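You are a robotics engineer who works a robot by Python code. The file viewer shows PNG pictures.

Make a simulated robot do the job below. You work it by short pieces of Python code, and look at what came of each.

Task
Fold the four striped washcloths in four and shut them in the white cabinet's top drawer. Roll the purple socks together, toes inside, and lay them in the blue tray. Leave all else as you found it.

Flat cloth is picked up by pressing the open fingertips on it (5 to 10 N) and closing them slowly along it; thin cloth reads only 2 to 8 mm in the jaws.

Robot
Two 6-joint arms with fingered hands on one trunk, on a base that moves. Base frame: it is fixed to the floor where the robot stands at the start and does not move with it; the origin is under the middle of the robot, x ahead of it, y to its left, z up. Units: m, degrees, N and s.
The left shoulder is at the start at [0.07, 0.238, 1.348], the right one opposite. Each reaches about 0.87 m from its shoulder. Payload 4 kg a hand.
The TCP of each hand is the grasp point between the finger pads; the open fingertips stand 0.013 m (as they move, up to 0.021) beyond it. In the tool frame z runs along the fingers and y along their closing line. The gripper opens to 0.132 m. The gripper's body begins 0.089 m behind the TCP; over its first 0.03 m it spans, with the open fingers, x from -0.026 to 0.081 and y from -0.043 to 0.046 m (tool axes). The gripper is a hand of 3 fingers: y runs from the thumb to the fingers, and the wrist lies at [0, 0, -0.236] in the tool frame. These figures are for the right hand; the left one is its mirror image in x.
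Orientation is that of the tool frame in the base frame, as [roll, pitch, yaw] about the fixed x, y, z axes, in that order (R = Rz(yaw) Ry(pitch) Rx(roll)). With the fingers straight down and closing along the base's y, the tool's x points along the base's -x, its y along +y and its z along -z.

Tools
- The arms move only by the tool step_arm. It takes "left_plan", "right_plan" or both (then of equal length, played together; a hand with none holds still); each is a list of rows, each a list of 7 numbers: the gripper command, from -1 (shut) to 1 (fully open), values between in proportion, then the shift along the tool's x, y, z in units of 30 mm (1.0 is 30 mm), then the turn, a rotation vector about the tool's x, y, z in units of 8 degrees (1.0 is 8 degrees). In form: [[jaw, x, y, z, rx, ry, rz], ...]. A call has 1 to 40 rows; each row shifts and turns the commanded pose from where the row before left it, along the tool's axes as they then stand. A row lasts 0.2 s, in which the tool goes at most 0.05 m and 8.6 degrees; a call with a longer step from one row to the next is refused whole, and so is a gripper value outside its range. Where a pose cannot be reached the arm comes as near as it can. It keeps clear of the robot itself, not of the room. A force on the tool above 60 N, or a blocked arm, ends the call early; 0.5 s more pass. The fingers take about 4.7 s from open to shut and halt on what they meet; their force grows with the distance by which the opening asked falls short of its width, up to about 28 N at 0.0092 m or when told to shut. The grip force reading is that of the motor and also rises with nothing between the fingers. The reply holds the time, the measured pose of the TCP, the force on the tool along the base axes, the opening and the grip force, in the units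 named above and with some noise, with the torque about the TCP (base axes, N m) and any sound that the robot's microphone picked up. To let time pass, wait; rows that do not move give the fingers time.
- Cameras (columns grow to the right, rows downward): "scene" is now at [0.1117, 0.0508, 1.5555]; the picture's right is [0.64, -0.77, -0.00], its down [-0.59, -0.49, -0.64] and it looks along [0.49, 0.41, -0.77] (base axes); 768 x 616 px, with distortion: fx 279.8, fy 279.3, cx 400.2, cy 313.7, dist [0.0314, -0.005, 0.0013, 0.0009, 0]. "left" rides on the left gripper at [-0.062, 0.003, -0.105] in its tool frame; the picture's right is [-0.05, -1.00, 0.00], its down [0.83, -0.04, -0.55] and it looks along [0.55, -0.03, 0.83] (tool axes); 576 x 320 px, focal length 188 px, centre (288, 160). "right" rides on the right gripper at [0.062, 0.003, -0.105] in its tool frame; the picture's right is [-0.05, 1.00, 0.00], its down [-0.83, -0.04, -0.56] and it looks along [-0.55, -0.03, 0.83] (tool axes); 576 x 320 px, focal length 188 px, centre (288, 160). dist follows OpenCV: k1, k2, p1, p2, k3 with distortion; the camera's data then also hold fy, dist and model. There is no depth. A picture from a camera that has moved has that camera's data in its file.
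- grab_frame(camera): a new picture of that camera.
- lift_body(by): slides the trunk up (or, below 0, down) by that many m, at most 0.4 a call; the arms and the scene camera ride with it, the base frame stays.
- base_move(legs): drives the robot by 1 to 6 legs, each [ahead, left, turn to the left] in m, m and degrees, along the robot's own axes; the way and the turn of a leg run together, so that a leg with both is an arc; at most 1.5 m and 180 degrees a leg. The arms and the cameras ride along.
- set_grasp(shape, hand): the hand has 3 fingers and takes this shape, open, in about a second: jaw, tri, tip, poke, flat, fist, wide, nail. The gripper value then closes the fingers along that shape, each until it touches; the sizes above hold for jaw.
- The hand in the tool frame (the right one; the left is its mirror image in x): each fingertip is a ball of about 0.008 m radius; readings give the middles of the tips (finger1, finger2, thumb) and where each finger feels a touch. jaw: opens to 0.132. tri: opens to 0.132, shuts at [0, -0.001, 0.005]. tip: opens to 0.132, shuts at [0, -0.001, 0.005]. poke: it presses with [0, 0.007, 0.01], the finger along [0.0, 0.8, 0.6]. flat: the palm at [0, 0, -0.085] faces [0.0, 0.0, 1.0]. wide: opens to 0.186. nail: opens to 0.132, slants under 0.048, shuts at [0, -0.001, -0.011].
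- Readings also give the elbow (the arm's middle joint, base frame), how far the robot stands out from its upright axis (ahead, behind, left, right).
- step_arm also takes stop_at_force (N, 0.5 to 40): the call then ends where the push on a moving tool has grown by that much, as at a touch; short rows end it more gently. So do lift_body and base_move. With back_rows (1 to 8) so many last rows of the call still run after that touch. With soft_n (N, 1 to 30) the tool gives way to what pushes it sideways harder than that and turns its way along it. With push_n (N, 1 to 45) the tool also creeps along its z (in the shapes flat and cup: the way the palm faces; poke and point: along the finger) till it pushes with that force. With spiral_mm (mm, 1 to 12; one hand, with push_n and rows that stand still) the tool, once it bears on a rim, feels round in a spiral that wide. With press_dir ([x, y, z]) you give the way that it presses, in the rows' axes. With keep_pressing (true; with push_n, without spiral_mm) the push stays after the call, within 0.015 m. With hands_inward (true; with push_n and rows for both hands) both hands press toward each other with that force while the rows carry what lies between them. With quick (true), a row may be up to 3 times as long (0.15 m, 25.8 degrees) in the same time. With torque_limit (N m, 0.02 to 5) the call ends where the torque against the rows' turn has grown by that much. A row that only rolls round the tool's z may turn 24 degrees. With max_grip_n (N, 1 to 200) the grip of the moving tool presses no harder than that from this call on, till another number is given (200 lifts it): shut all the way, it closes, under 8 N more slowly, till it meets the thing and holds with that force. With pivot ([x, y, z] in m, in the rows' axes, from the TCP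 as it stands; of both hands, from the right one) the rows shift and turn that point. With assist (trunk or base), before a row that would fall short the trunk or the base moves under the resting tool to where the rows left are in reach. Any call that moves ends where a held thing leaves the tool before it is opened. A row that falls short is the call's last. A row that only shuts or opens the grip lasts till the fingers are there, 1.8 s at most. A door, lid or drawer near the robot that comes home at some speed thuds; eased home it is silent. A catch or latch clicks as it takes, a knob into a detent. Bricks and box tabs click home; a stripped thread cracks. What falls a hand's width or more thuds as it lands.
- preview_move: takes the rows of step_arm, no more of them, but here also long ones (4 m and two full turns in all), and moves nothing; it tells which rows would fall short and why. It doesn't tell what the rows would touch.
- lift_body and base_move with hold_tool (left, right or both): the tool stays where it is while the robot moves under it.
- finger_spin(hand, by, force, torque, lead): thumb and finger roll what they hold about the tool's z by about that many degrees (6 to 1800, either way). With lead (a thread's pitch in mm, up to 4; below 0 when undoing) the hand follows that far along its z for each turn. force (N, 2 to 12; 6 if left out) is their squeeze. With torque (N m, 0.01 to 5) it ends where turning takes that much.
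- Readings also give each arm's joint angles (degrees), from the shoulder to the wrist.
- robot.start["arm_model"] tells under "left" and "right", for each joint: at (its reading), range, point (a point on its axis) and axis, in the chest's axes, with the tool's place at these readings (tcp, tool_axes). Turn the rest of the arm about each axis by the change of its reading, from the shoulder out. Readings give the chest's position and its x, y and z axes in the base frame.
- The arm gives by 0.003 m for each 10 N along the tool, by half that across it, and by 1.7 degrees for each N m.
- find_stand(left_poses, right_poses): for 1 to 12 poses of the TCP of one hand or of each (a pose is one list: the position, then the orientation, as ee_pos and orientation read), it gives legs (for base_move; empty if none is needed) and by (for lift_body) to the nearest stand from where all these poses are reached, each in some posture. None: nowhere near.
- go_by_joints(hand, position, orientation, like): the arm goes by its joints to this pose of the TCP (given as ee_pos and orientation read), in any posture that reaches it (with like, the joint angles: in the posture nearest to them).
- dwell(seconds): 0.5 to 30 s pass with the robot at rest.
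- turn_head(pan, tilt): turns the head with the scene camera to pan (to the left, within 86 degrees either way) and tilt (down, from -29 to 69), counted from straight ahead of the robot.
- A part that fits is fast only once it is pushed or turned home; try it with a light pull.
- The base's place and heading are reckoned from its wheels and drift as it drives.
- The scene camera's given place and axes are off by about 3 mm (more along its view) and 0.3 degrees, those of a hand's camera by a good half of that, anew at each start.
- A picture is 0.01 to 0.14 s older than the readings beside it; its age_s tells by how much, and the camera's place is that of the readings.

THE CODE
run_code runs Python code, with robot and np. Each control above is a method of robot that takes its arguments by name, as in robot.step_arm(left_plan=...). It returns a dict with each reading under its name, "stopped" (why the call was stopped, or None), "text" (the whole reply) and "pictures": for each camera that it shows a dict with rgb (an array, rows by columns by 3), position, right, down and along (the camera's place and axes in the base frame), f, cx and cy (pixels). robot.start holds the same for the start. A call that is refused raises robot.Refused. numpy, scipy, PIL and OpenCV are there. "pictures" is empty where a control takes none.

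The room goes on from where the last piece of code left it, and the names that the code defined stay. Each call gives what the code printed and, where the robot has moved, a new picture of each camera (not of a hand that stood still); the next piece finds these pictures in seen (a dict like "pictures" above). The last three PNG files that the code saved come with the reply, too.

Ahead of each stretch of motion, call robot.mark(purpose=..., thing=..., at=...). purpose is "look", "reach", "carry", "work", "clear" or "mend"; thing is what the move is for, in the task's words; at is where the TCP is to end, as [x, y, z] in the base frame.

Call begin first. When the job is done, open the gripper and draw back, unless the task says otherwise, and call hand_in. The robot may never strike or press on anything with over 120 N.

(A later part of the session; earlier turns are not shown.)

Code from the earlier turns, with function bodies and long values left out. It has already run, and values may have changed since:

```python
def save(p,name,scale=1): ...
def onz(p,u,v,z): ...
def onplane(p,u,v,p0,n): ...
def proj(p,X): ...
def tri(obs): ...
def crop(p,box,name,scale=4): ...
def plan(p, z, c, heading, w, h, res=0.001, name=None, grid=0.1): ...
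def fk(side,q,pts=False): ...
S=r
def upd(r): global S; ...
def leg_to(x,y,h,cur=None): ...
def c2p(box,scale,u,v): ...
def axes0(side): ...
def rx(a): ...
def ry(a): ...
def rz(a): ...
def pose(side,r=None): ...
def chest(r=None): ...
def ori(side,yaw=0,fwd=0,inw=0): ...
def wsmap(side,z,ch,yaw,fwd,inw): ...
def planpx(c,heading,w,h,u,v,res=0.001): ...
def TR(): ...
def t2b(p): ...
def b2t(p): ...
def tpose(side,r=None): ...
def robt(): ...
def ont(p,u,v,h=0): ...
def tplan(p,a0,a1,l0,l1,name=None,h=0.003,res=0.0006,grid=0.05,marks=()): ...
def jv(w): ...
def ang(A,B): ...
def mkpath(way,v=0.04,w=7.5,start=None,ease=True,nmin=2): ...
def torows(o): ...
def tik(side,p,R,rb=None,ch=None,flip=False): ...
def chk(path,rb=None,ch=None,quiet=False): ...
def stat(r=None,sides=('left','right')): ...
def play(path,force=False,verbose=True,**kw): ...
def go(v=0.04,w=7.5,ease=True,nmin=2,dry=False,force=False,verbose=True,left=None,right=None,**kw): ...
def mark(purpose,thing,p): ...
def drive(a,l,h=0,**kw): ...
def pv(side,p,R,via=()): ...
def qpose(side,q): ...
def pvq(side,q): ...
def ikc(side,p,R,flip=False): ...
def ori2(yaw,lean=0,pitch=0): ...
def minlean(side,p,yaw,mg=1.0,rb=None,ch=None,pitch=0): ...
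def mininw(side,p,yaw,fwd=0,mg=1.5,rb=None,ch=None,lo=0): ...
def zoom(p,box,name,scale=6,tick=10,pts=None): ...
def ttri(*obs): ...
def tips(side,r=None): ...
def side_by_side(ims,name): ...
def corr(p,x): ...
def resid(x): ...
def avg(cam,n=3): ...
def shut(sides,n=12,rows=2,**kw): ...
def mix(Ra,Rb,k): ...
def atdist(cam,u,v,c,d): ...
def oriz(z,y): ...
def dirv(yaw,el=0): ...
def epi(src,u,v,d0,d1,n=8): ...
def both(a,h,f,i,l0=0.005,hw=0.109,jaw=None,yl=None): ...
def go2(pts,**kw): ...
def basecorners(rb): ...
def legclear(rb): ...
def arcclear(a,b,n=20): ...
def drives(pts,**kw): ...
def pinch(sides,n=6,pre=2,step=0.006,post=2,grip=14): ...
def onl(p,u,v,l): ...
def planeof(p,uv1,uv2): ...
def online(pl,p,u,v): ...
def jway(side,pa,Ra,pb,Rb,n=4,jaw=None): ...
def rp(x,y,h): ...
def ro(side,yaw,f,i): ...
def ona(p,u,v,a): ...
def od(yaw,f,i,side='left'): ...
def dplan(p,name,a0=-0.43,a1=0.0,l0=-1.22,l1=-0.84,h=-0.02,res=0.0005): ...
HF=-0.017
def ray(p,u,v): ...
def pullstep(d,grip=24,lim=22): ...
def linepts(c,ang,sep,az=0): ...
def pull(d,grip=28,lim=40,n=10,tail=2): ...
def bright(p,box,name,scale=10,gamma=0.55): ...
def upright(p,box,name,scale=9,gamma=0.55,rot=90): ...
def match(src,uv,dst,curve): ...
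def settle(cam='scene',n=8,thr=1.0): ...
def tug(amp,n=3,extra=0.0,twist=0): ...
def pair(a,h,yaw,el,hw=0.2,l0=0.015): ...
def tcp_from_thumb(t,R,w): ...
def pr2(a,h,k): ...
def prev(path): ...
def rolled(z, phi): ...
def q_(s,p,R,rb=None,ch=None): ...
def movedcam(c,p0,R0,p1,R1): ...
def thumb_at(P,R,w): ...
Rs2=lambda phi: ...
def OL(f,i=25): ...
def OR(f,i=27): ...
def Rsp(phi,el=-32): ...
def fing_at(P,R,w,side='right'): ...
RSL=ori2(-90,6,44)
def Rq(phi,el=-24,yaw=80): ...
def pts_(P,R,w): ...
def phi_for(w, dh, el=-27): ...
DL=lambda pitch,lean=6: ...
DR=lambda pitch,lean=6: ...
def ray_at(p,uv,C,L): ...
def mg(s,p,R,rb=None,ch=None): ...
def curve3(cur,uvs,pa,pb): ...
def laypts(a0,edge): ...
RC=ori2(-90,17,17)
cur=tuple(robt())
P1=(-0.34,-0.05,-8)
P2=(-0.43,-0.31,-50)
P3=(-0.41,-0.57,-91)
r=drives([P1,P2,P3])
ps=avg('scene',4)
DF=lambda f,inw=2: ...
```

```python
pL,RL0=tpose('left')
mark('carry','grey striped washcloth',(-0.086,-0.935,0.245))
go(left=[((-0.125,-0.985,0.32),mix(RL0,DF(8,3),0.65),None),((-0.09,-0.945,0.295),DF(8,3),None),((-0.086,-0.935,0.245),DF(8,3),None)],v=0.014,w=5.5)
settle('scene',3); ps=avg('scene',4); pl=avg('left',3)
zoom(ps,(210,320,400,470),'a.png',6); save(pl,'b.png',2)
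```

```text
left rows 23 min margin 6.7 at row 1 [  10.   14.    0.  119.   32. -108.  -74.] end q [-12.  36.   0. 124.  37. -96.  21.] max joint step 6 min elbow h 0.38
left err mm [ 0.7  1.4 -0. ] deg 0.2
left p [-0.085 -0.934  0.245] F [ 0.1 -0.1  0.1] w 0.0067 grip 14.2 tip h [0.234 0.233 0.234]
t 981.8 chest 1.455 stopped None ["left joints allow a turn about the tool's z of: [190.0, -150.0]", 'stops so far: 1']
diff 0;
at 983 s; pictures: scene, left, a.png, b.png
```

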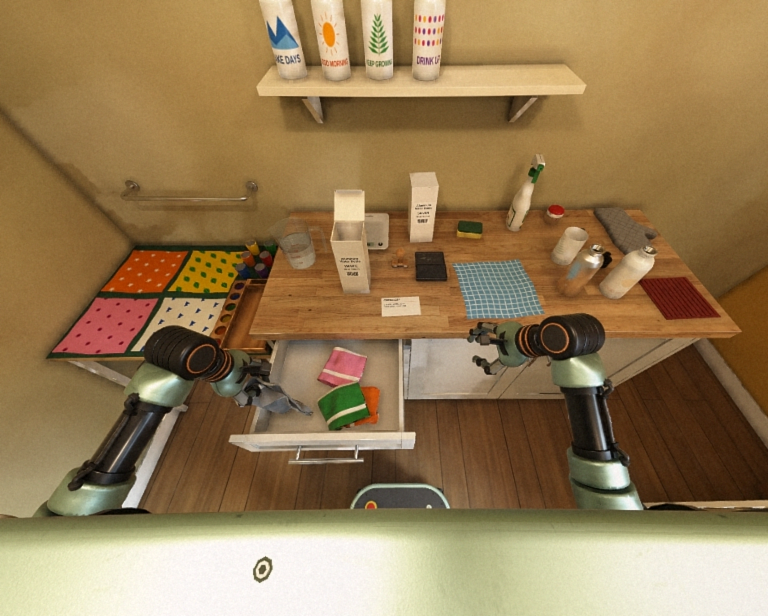

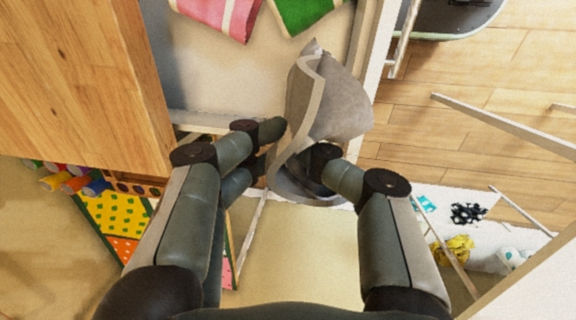

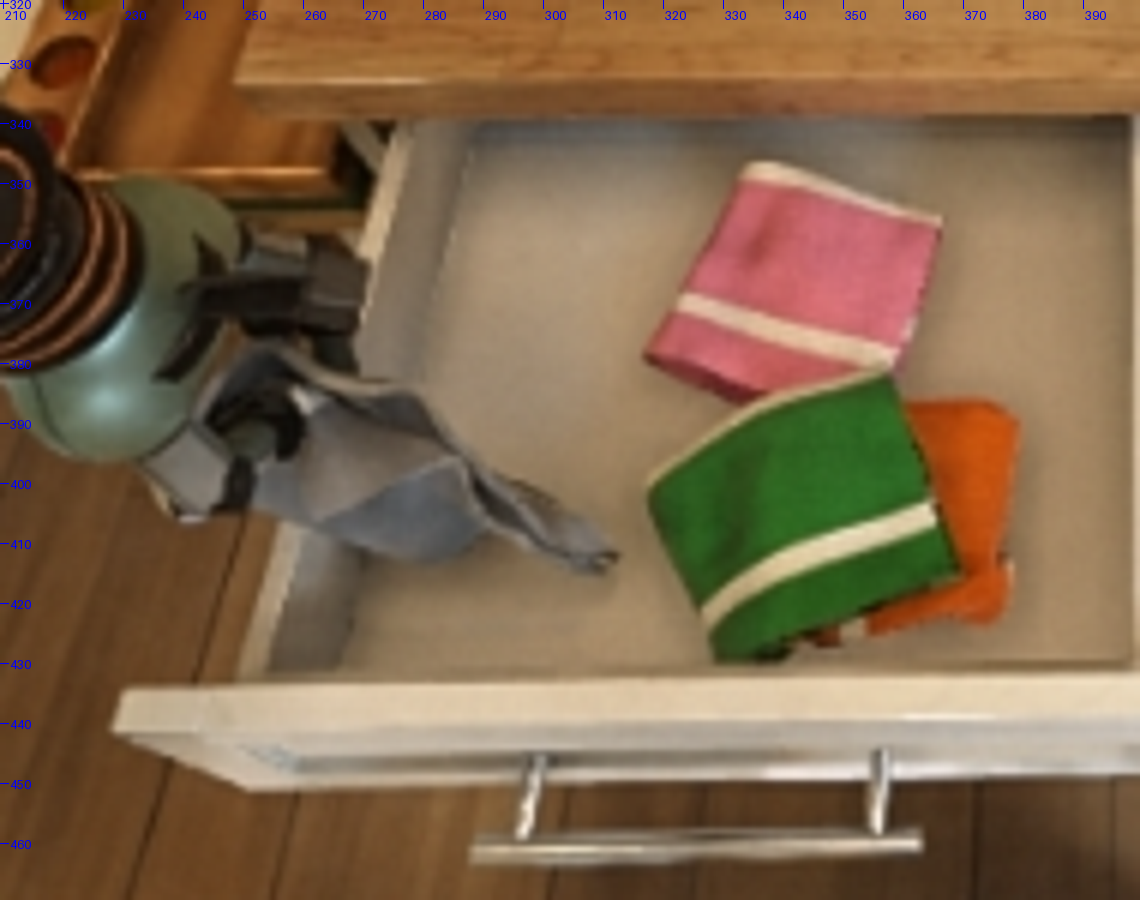

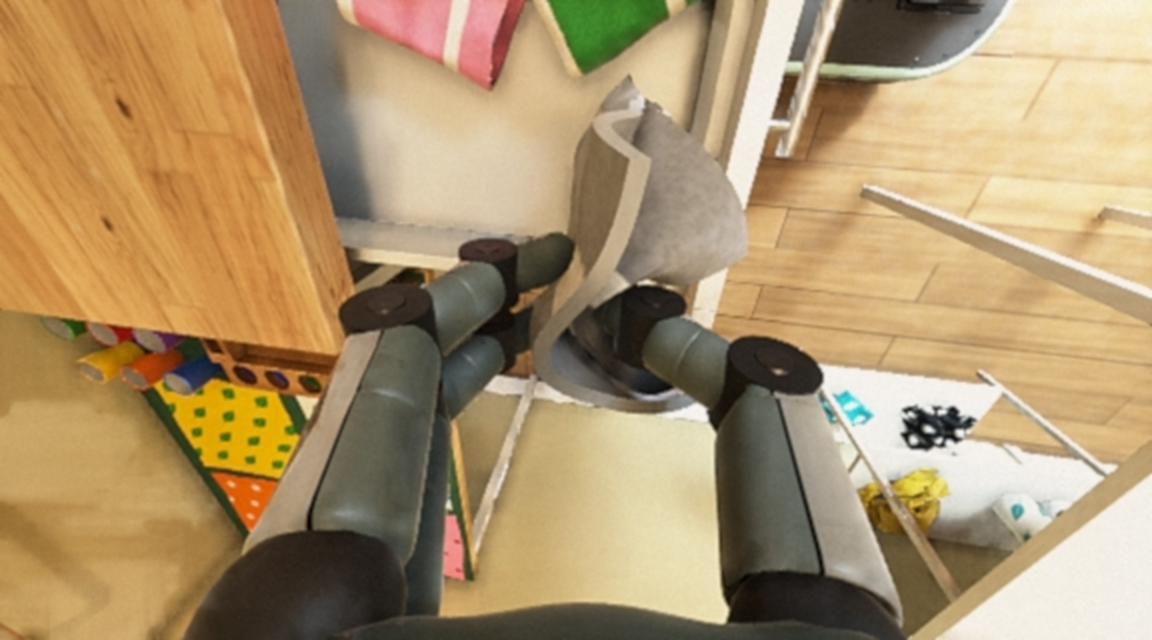

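```python
print(ttri((ps,312,412),(pl,314.5,37.5)), ttri((ps,308,415),(pl,325,50)))
print('inner corner',ttri((ps,282,413),(pl,372,126)))
zoom(pl,(250,20,400,220),'b.png',5); zoom(ps,(235,365,325,425),'a.png',12,5)
```

```text
(array([-0.155, -0.928,  0.033]), array([0.5, 1.1])) (array([-0.143, -0.915,  0.039]), array([1.2, 2.3]))
inner corner (array([-0.113, -0.878,  0.202]), array([ 9.7, 28.8]))
at 983 s; pictures: b.png, a.png
```

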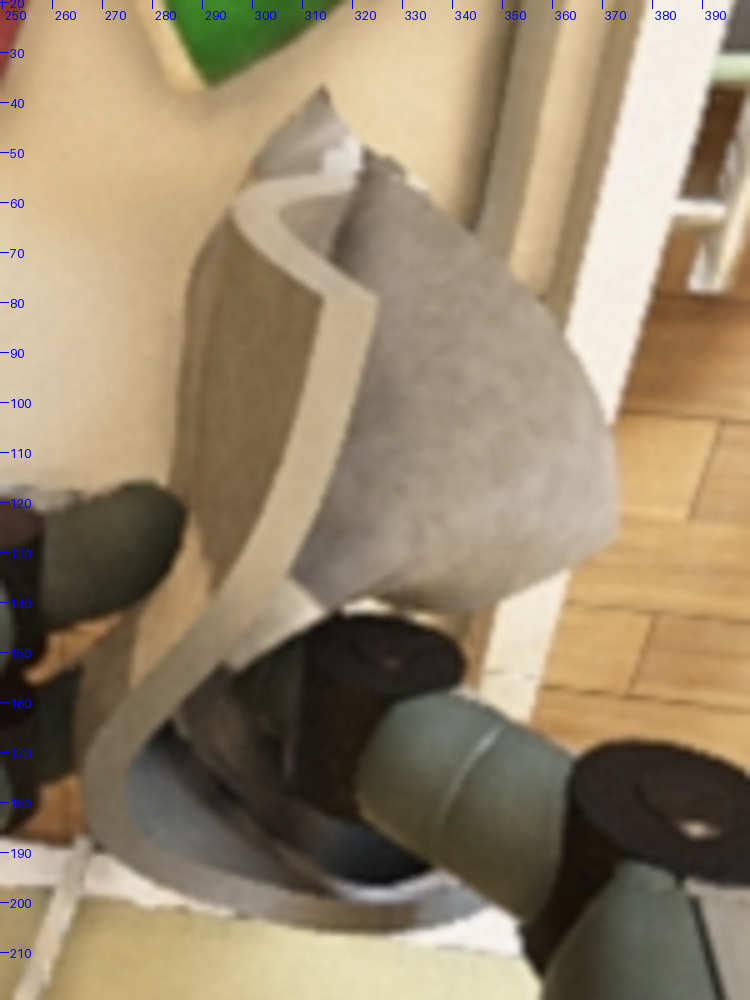

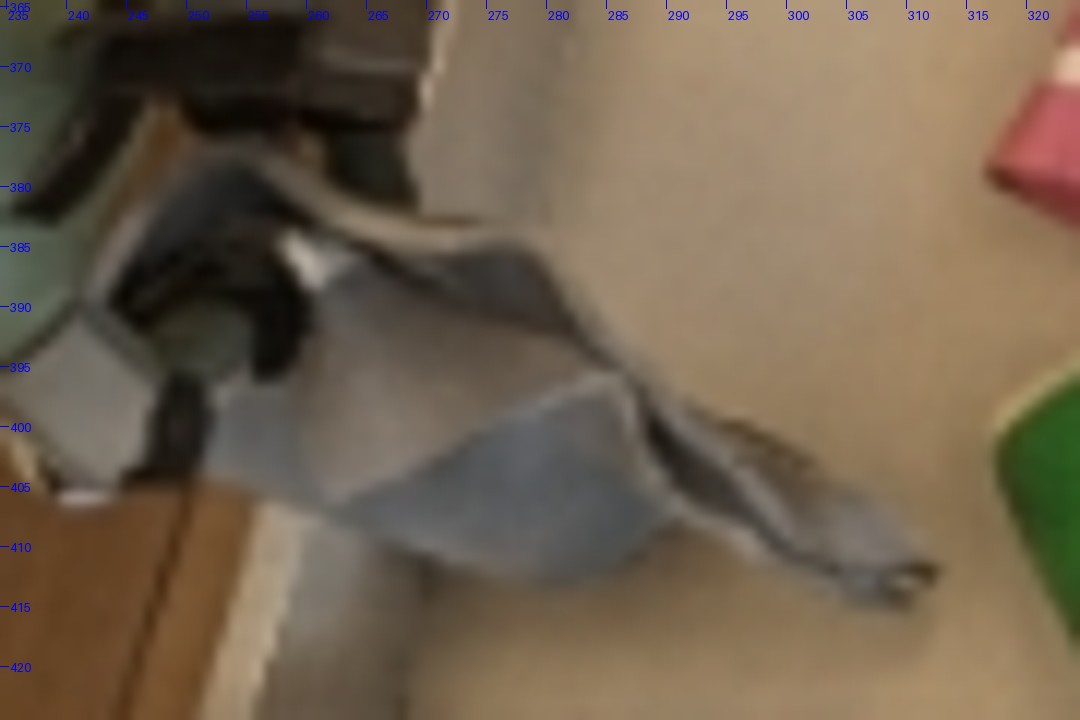

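```python
AG=-0.078
mark('work','grey striped washcloth',(AG,-1.07,0.10))
go(left=[((AG,-0.943,0.208),DF(10,2),None),((AG,-0.985,0.168),DF(18,1),None),((AG,-1.07,0.10),DF(32,0),None)],v=0.015)
ps=avg('scene',4); pl=avg('left',3)
zoom(ps,(210,320,400,470),'a.png',6); save(pl,'b.png',2)
```

```text
left rows 16 min margin 20.4 at row 1 [-13.  37.   0. 123.  37. -95.  20.] end q [ -5.  15.   0.  87.  15. -51.   0.] max joint step 4 min elbow h 0.37
left err mm [-0.4 -0.4 -0. ] deg 0.5
left p [-0.078 -1.07   0.1  ] F [-0.3  0.7  0.4] w 0.0067 grip 13.9 tip h [0.092 0.094 0.086]
t 986.3 chest 1.455 stopped None ["left joints allow a turn about the tool's z of: [170.0, -170.0]", 'stops so far: 1']
at 987 s; pictures: scene, left, a.png, b.png
```

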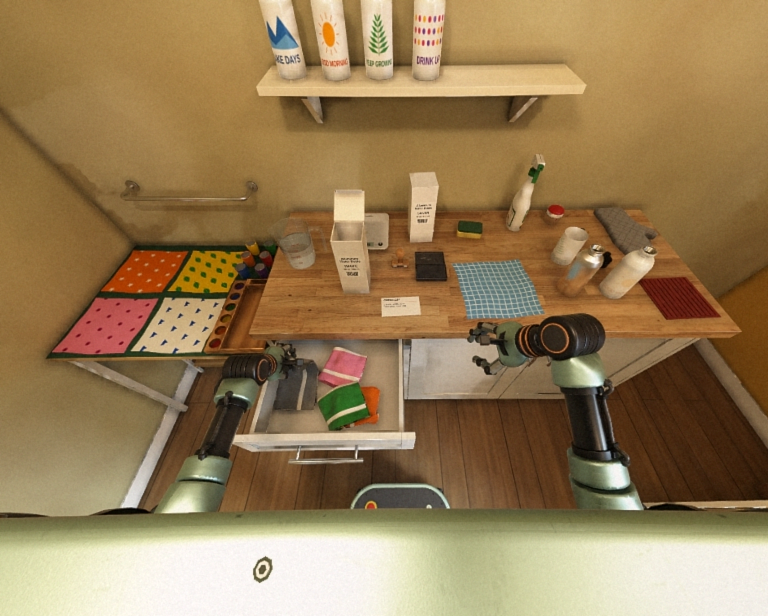

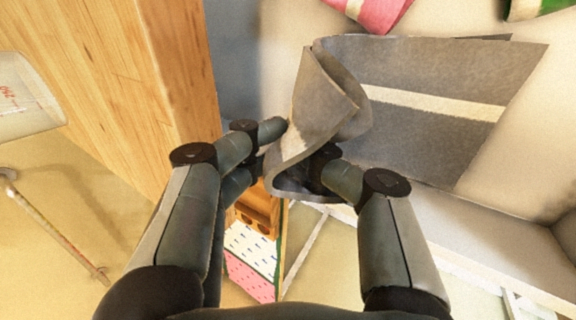

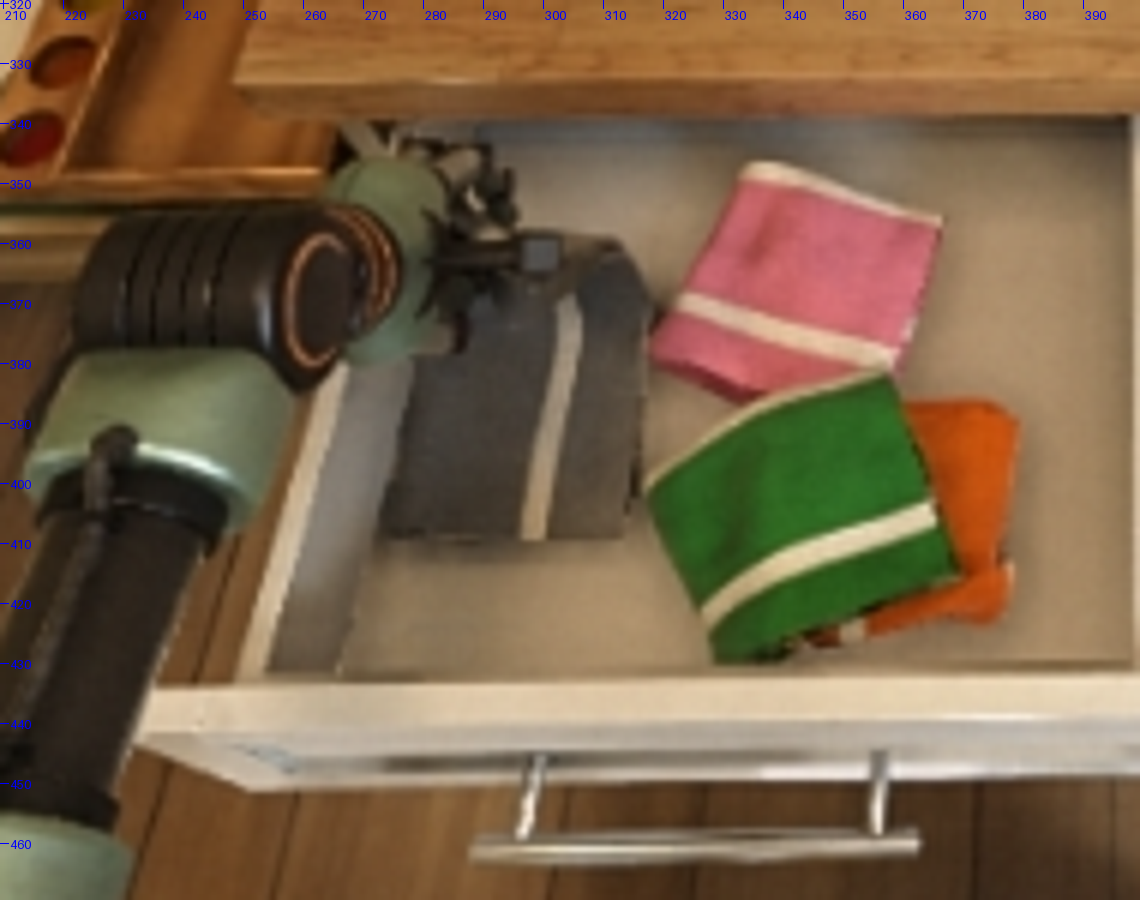

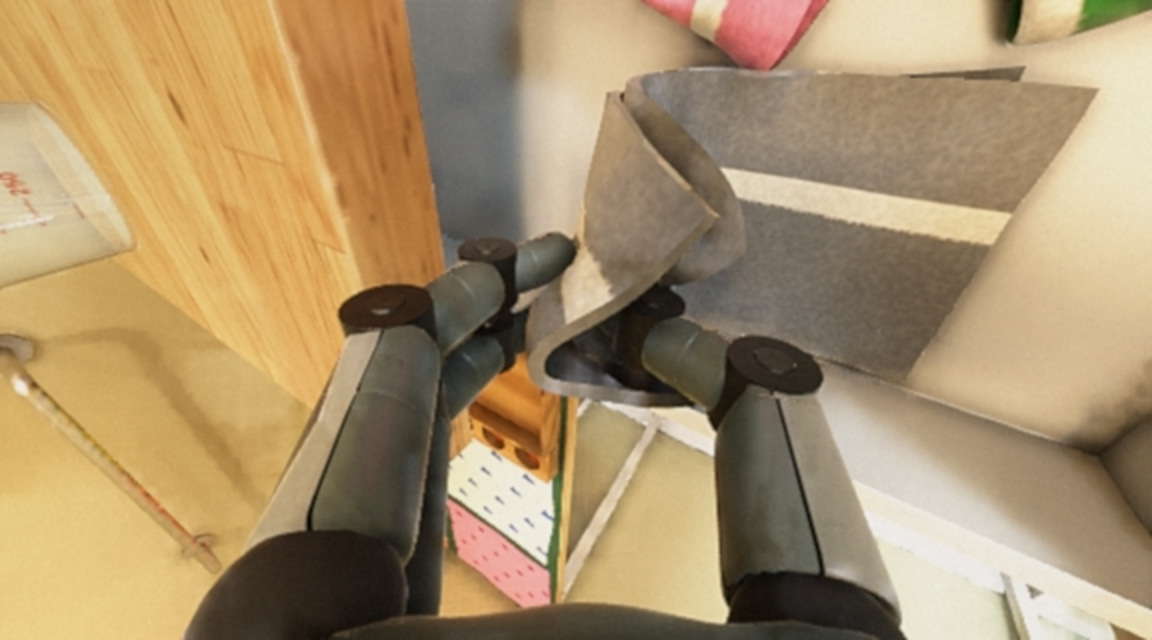

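```python
e1=ont(pl,549,44,-0.009); e2=ont(pl,454,191,-0.009); print(e1.round(3),e2.round(3),ont(ps,313,409,-0.009).round(3),ont(ps,273,408.5,-0.009).round(3))
LE=(e1[1]+e2[1])/2
mark('work','grey striped washcloth',(AG,LE-0.02,HF+0.075))
go(left=[((AG,LE-0.075,HF+0.108),DF(18,0),None),((AG,LE-0.018,HF+0.077),DF(0,0),None)],v=0.013)
ps=avg('scene',4); pl=avg('left',3)
zoom(ps,(240,340,350,440),'a.png',9); save(pl,'b.png',2)
```

```text
[-0.143 -0.952 -0.009] [-0.023 -0.947 -0.009] [-0.143 -0.949 -0.009] [-0.019 -0.953 -0.009]
left rows 11 min margin 23.6 at row 11 [ -0.  14.   0.  82.  14. -82.  -1.] end q [ -0.  14.   0.  82.  14. -82.  -1.] max joint step 4 min elbow h 0.37
left err mm [-0.4  0.2 -0.4] deg 0.4
left p [-0.078 -0.967  0.06 ] F [0.5 0.1 0.1] w 0.0067 grip 14.1 tip h [0.047 0.047 0.049]
t 989.1 chest 1.455 stopped None ["left joints allow a turn about the tool's z of: [170.0, -170.0]", 'stops so far: 1']
at 989 s; pictures: scene, left, a.png, b.png
```

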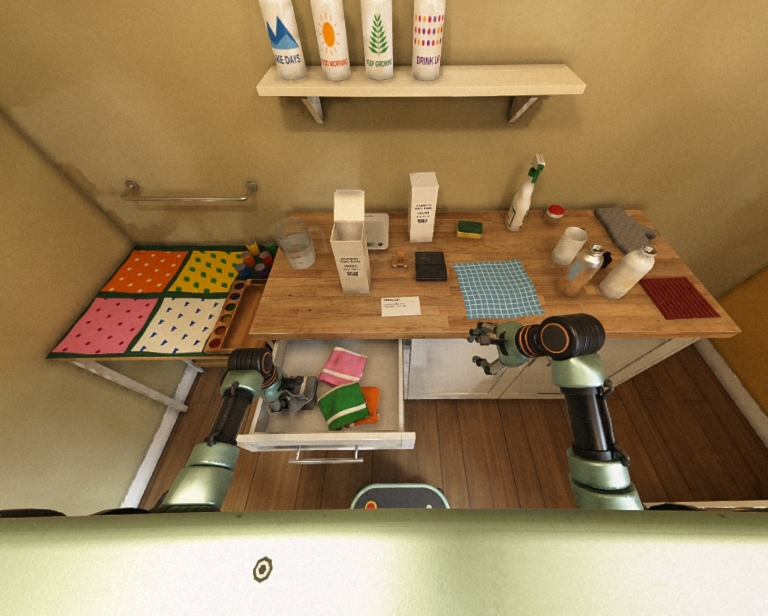

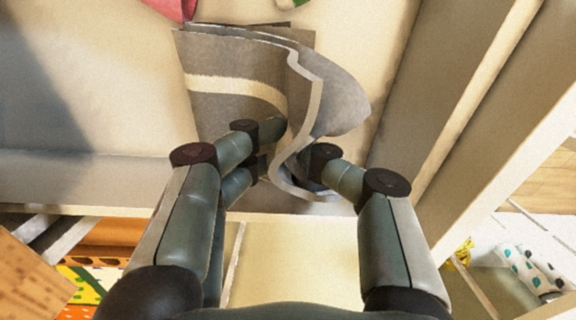

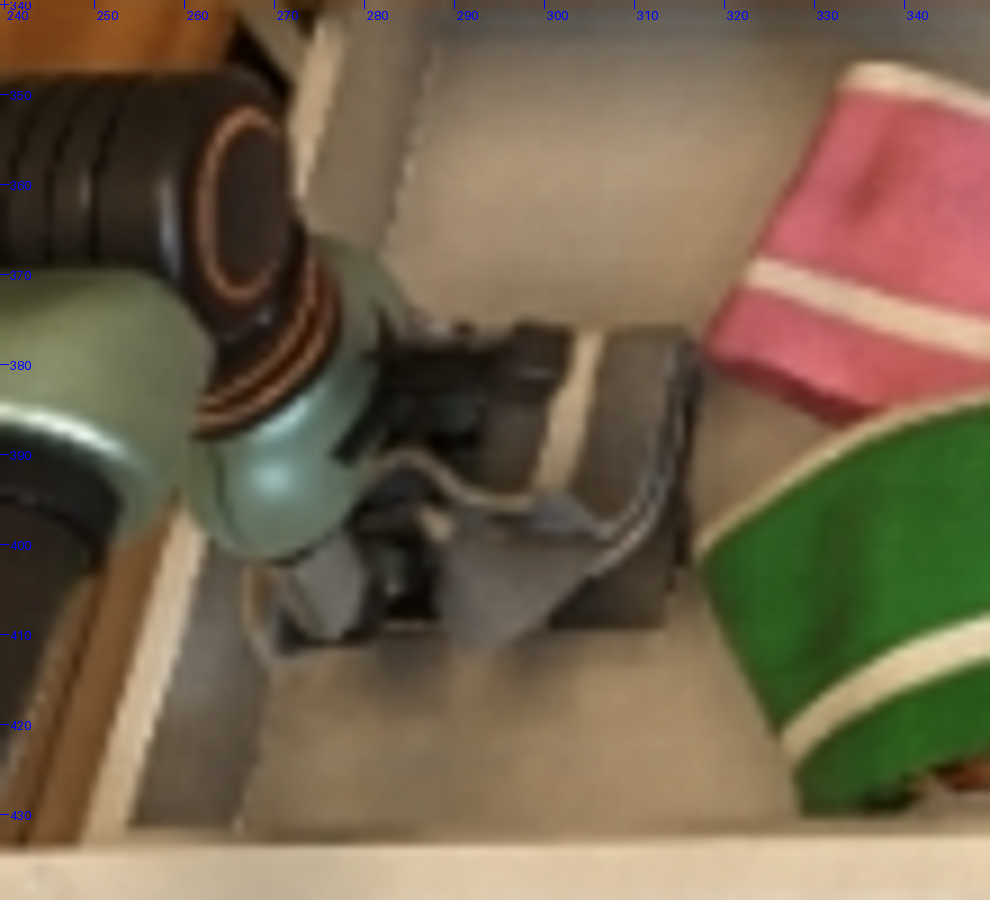

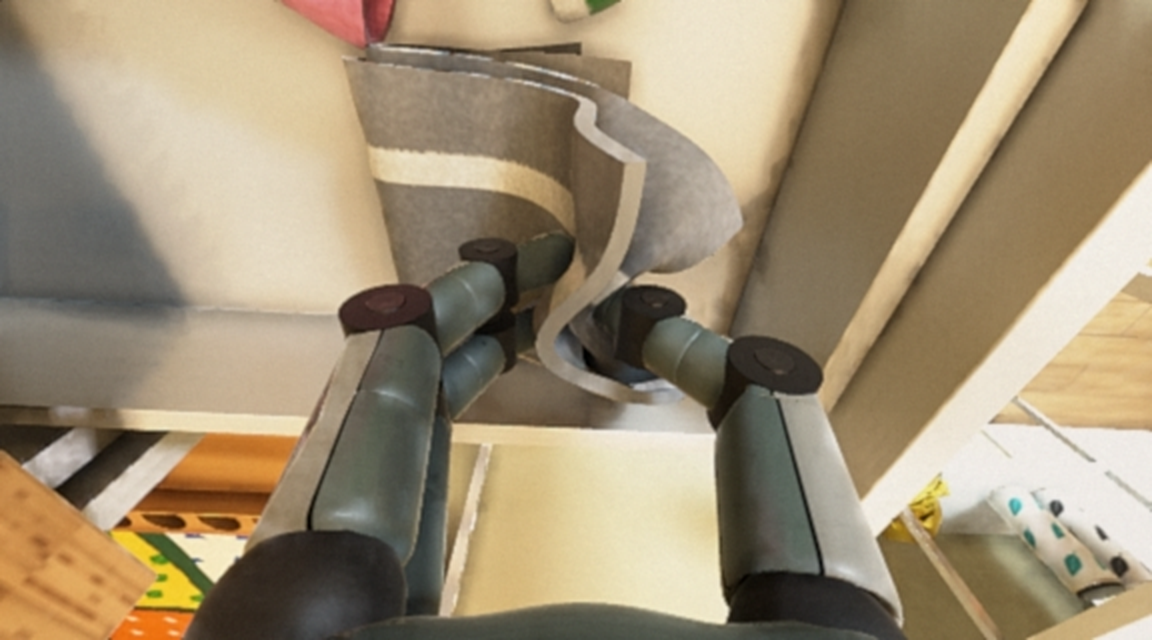

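```python
mark('work','grey striped washcloth',(AG,LE-0.038,HF+0.038))
go(left=[((AG-0.002,LE-0.038,HF+0.038),DF(2,0),None)],v=0.011,verbose=False)
pl0=avg('left',2)
mark('clear','grey striped washcloth',(AG,-0.945,0.13))
go(left=[((AG-0.002,LE-0.036,HF+0.039),DF(2,0),0.02),((AG-0.002,LE+0.006,HF+0.044),DF(2,0),0.02),((AG-0.004,LE+0.006,HF+0.12),DF(4,2),0.024)],v=[0.01,0.011,0.02])
ps=avg('scene',4); pl=avg('left',3)
zoom(ps,(240,340,390,440),'a.png',8); save(pl,'b.png',2); save(pl0,'c.png',2)
```

```text
left rows 13 min margin 21.3 at row 1 [  5.  12.   0.  70.  13. -73.  -3.] end q [ -9.  19.   0.  98.  21. -84.   3.] max joint step 5 min elbow h 0.36
left err mm [ 0.9  0.2 -0. ] deg 0.1
left p [-0.081 -0.943  0.103] F [0.1 0.5 0.1] w 0.0232 grip 0.1 tip h [0.091 0.091 0.089]
t 994.5 chest 1.455 stopped None ["left joints allow a turn about the tool's z of: [170.0, -170.0]", 'stops so far: 1']
at 995 s; pictures: scene, left, a.png, b.png, c.png
```

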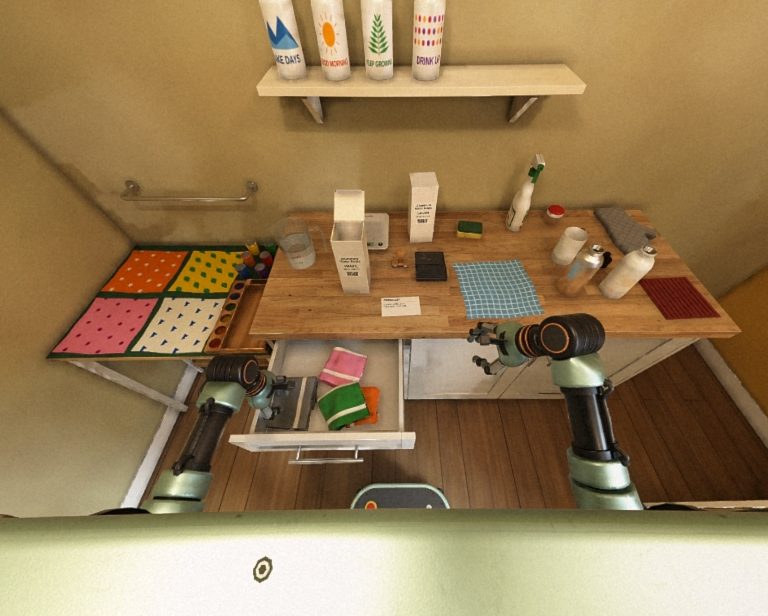

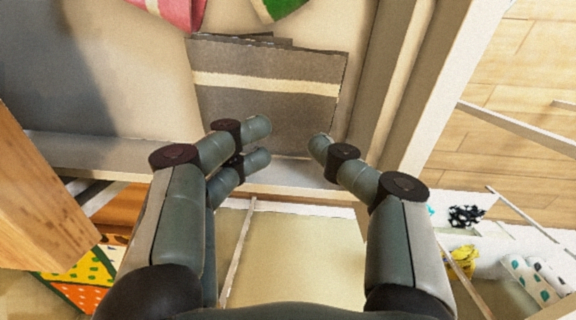

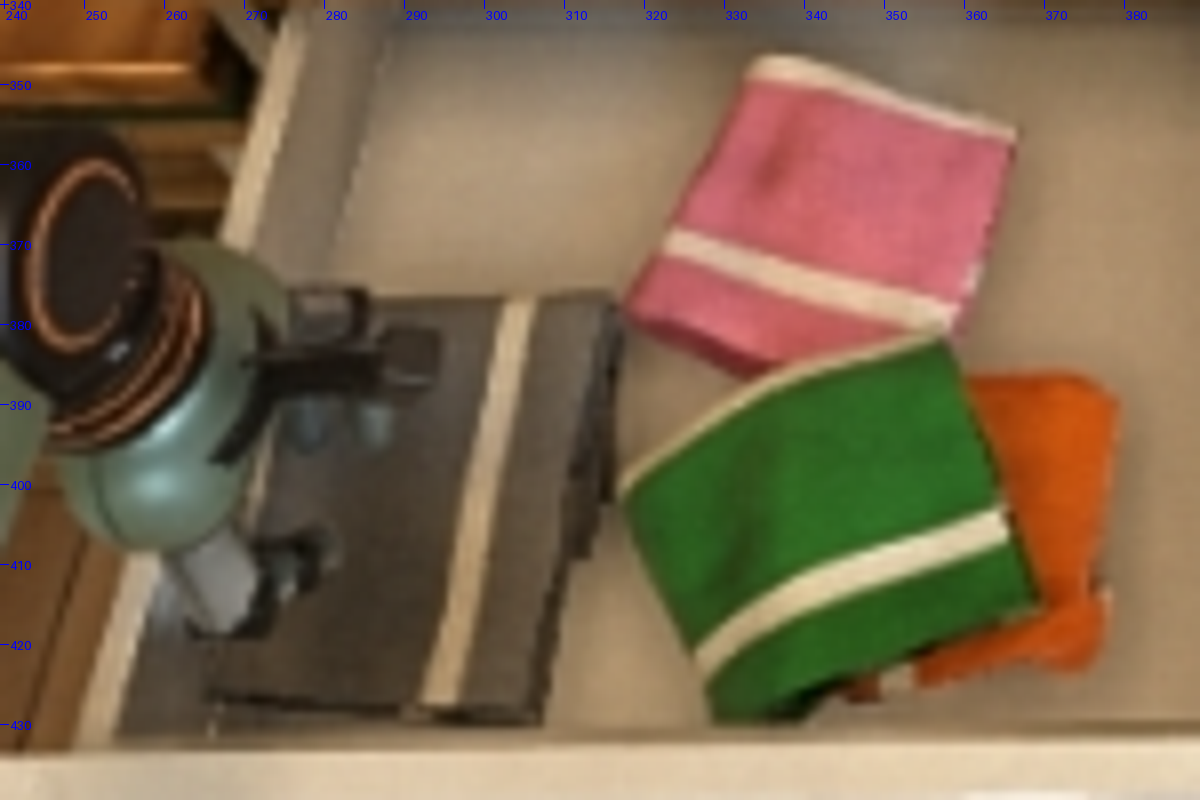

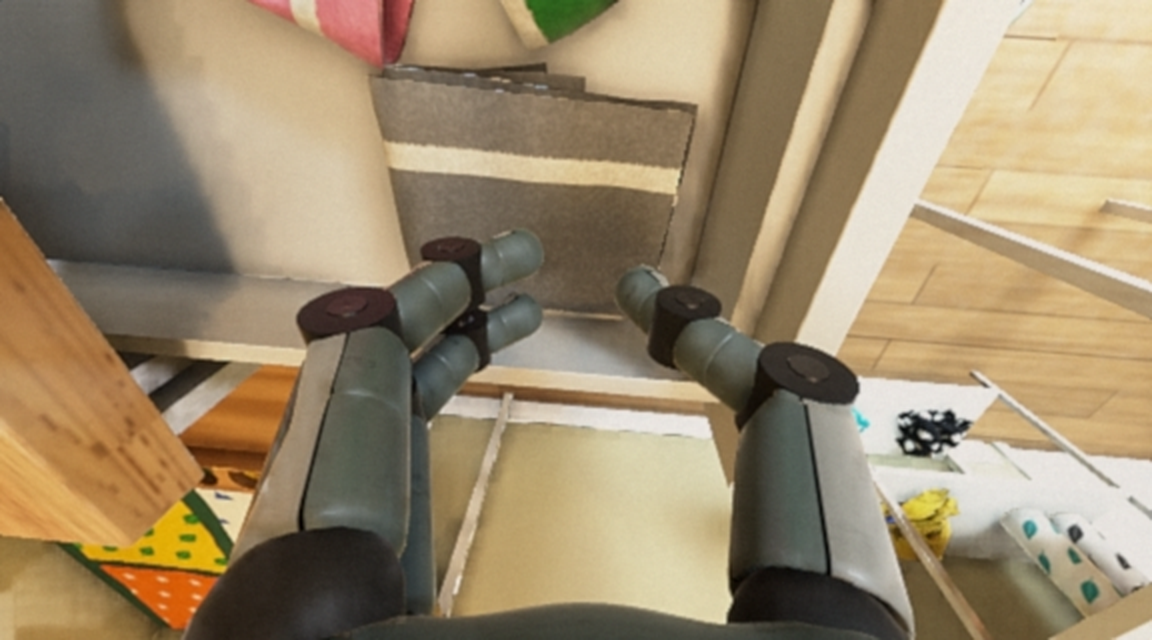

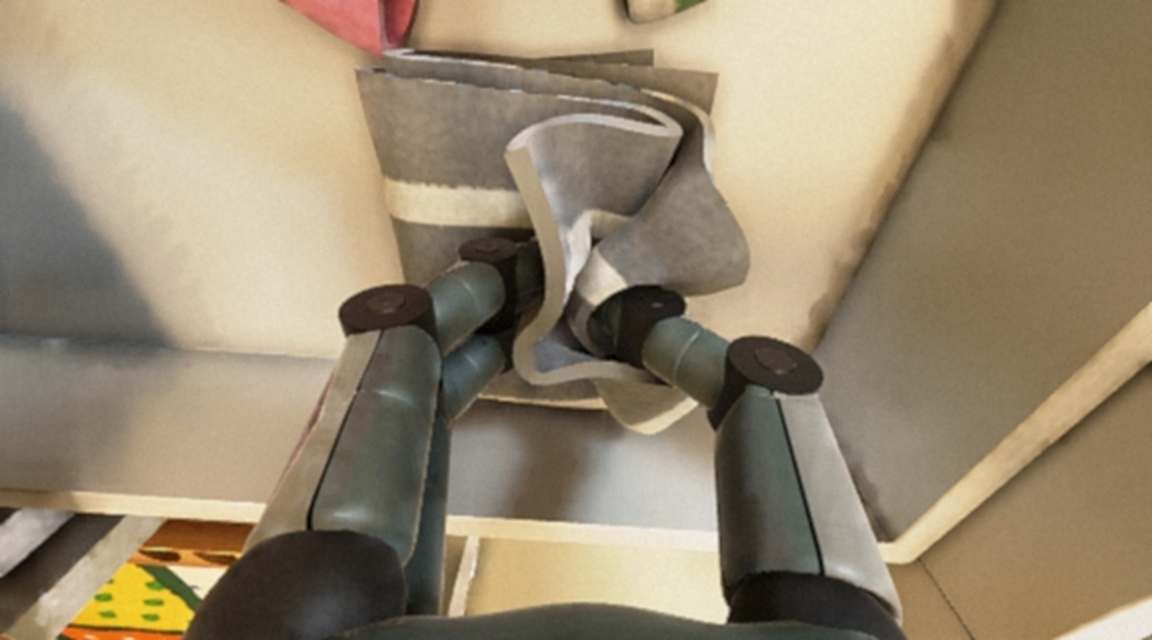

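```python
for nm,uv,h in [('upper R corner',(348,52),-0.009),('upper L-ish',(332,130),-0.009),('lower inner',(292,39),-0.009),('lowest',(273,32),-0.013),('fold R',(186,38),0.003),('fold L',(203,130),0.003),('wall floor',(375,10),HF),('wall floor',(346,140),HF),('side',(300,162),HF)]:
    print(nm,ont(pl,*uv,h).round(3))
print(ont(ps,307,429.5,-0.009).round(3),ont(ps,266,426,-0.009).round(3),ont(ps,316,376,0.003).round(3))
print(S.keys())
```

```text
upper R corner [-0.134 -0.894 -0.009]
upper L-ish [-0.051 -0.895 -0.009]
lower inner [-0.142 -0.95  -0.009]
lowest [-0.147 -0.969 -0.013]
fold R [-0.138 -1.05   0.003]
fold L [-0.044 -1.051  0.003]
wall floor [-0.169 -0.875 -0.017]
wall floor [-0.036 -0.873 -0.017]
side [ 0.003 -0.93  -0.017]
[-0.136 -0.889 -0.009] [-0.012 -0.901 -0.009] [-0.138 -1.052  0.003]
dict_keys(['stopped', 'text', 'time_s', 'left_ee_pos', 'left_orientation', 'left_contact_force', 'left_torque', 'left_width', 'left_finger_force', 'left_shape', 'left_fingertips', 'left_joint angles', 'left_elbow', 'right_ee_pos', 'right_orientation', 'right_contact_force', 'right_torque', 'right_width', 'right_finger_force', 'right_shape', 'right_fingertips', 'right_joint angles', 'right_elbow', "left joints allow a turn about the tool's z of", 'trunk travel left (down, up)', 'robot x, y, heading', 'stands out', 'chest position', 'chest axes', 'head pan, tilt', 'stops so far', 'pictures'])
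at 995 s; pictures: none, as the robot has not moved
```

```python
DX=lambda f: rx(-np.radians(f))@ori2(0,0,0)   # fingers lean toward -l by f
print(DX(20)[:,2].round(2))
pL,RL0=tpose('left')
PG=np.array([-0.085,-0.917,0.012])
print([q_('left',p,DX(f)) for p,f in [(PG,0),((-0.08,-1.08,0.085),20),((-0.08,-0.975,0.015),0)]])
mark('mend','grey striped washcloth',PG)
go(left=[((-0.088,-0.935,0.085),mix(RL0,DX(0),0.85),0.04),((-0.085,-0.921,0.05),DX(0),0.042),(PG,DX(0),0.042)],v=0.016)
pl=avg('left',3); ps=avg('scene',3)
save(pl,'b.png',2); zoom(ps,(240,340,390,440),'a.png',8)
```

```text
[ 0.   -0.34 -0.94]
['[ -7  13   0  80  13 -74  89] m22', '[  6  13   0  78  14 -64  88] m23', '[  4  12   0  69  12 -74  86] m21']
left rows 17 min margin 22.2 at row 17 [ -7.  13.   0.  80.  13. -74.  89.] end q [ -7.  13.   0.  80.  13. -74.  89.] max joint step 7 min elbow h 0.36
left err mm [-0.2 -0.3 -0.8] deg 0.1
left p [-0.085 -0.917  0.011] F [0.5 0.2 0.1] w 0.0398 grip 0.0 tip h [-0.003 -0.003 -0.001]
t 998.3 chest 1.455 stopped None ["left joints allow a turn about the tool's z of: [260.0, -80.0]", 'stops so far: 1']
at 998 s; pictures: scene, left, b.png, a.png
```

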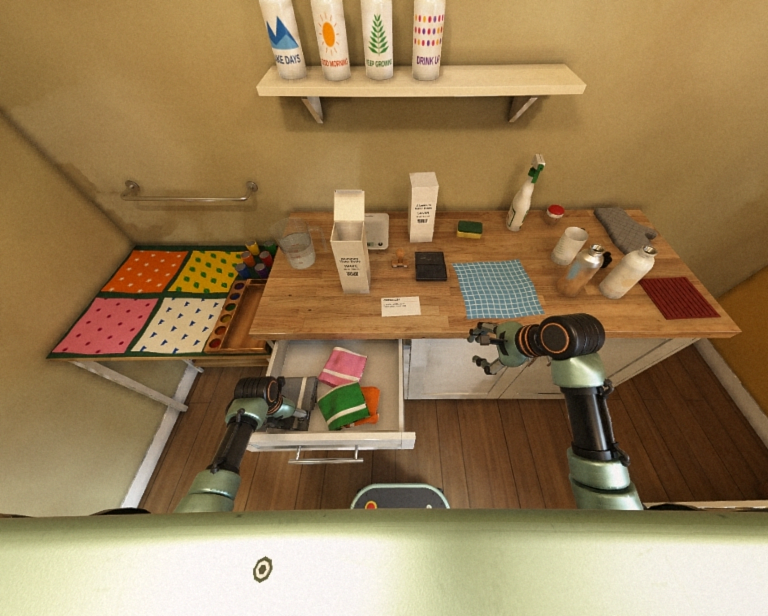

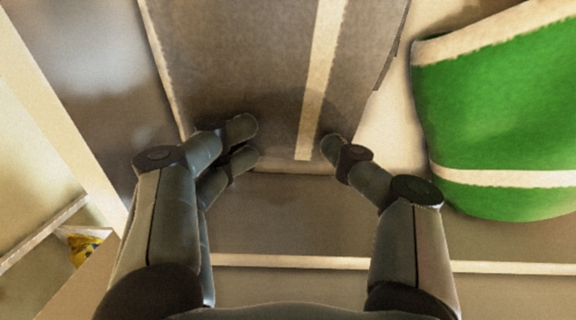

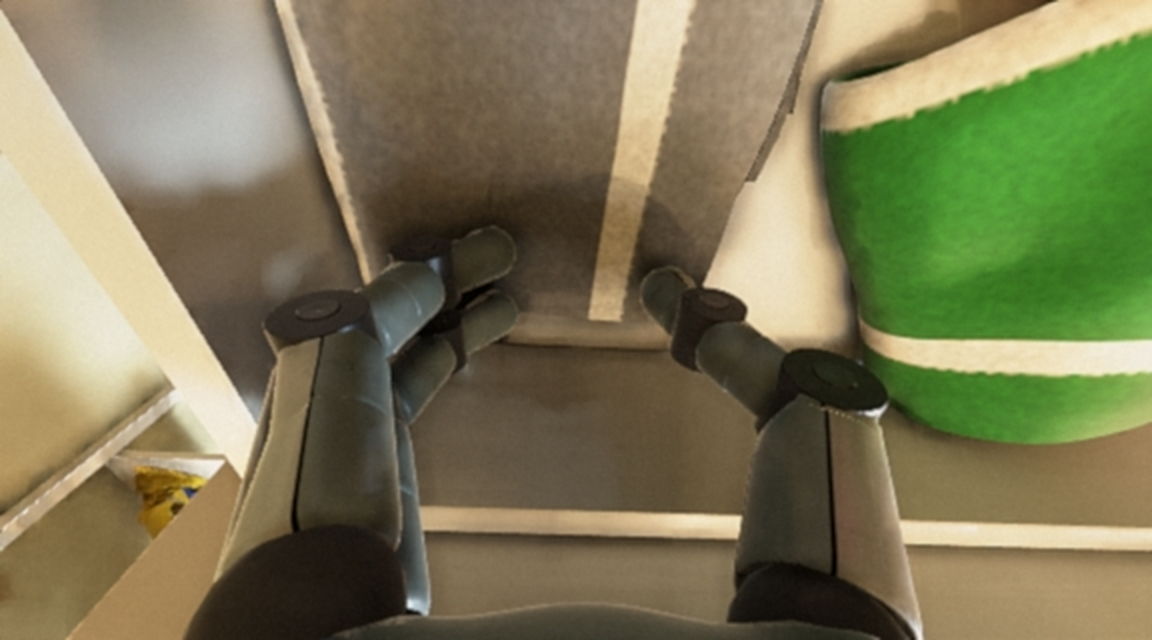

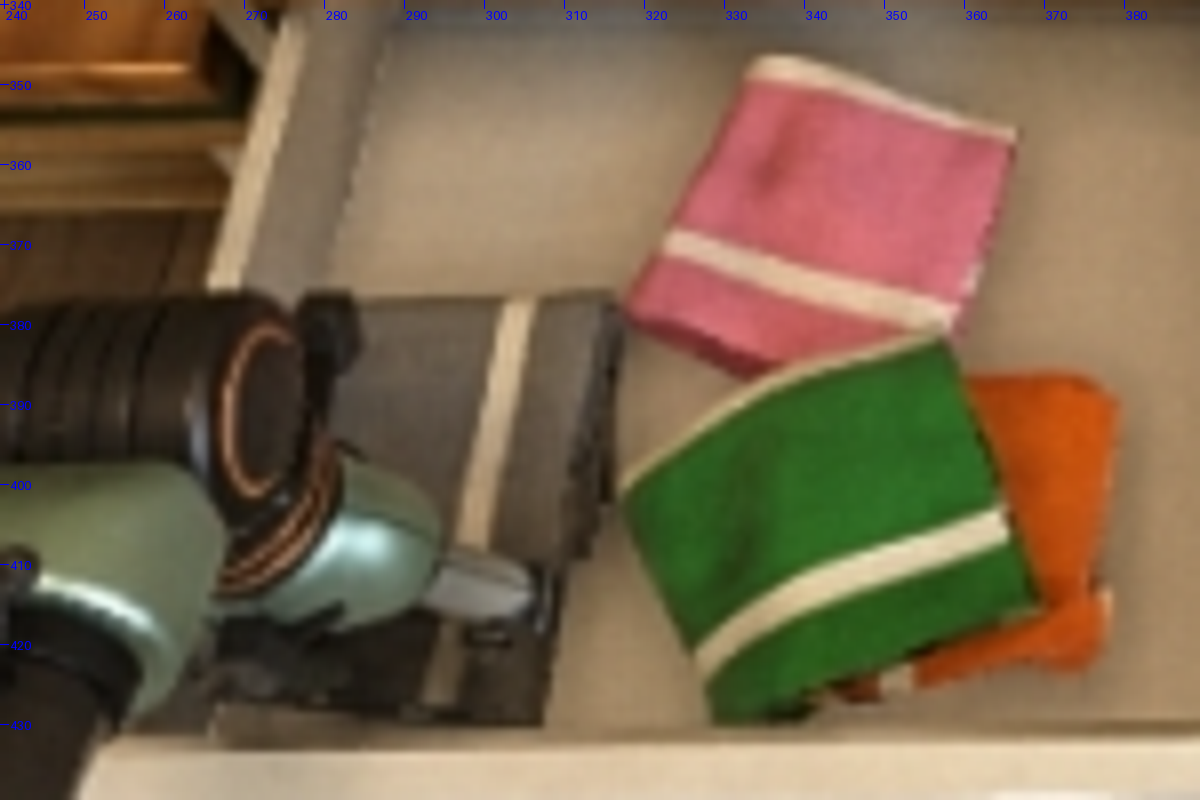

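```python
mark('mend','grey striped washcloth',(-0.085,-0.917,0.0))
go(left=[((-0.085,-0.917,-0.004),DX(0),0.042)],v=0.003,ease=False,stop_at_force=3)
pinch(['left'],6,pre=2,step=0.005,post=2,grip=14)
pl=avg('left',3); ps=avg('scene',3)
save(pl,'b.png',2); zoom(ps,(240,340,390,440),'a.png',8)
```

```text
left rows 6 min margin 21.5 at row 6 [ -6.  12.   0.  76.  13. -71.  88.] end q [ -6.  12.   0.  76.  13. -71.  88.] max joint step 1 min elbow h 0.36
left err mm [-1.  -1.4  6.6] deg 0.2
left p [-0.086 -0.918  0.003] F [0.  0.1 2.2] w 0.0403 grip 0.0 tip h [-0.011 -0.01  -0.01 ]
t 1000.0 chest 1.455 stopped stopped in row 6 (left hand): the force on the tool changed by as much as was asked; the commanded pose now lies on the row's line, as far along as the tool got ["left joints allow a turn about the tool's z of: [260.0, -80.0]", 'stops so far: 1', "stopped in row 6 (left hand): the force on the tool changed by as much as was asked; the commanded pose now lies on the row's line, as far along as the tool got"]
left p [-0.085 -0.918 -0.001] F [1.3 0.4 6.1] w 0.0143 grip 14.6 tip h [-0.012 -0.012 -0.011]
t 1004.9 chest 1.455 stopped None ['left_mean force: [-0.19, 0.71, 5.14]', 'right_mean force: [-0.76, 0.57, 0.18]', "left joints allow a turn about the tool's z of: [260.0, -80.0]", 'stops so far: 1']
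at 1005 s; pictures: scene, left, b.png, a.png
```

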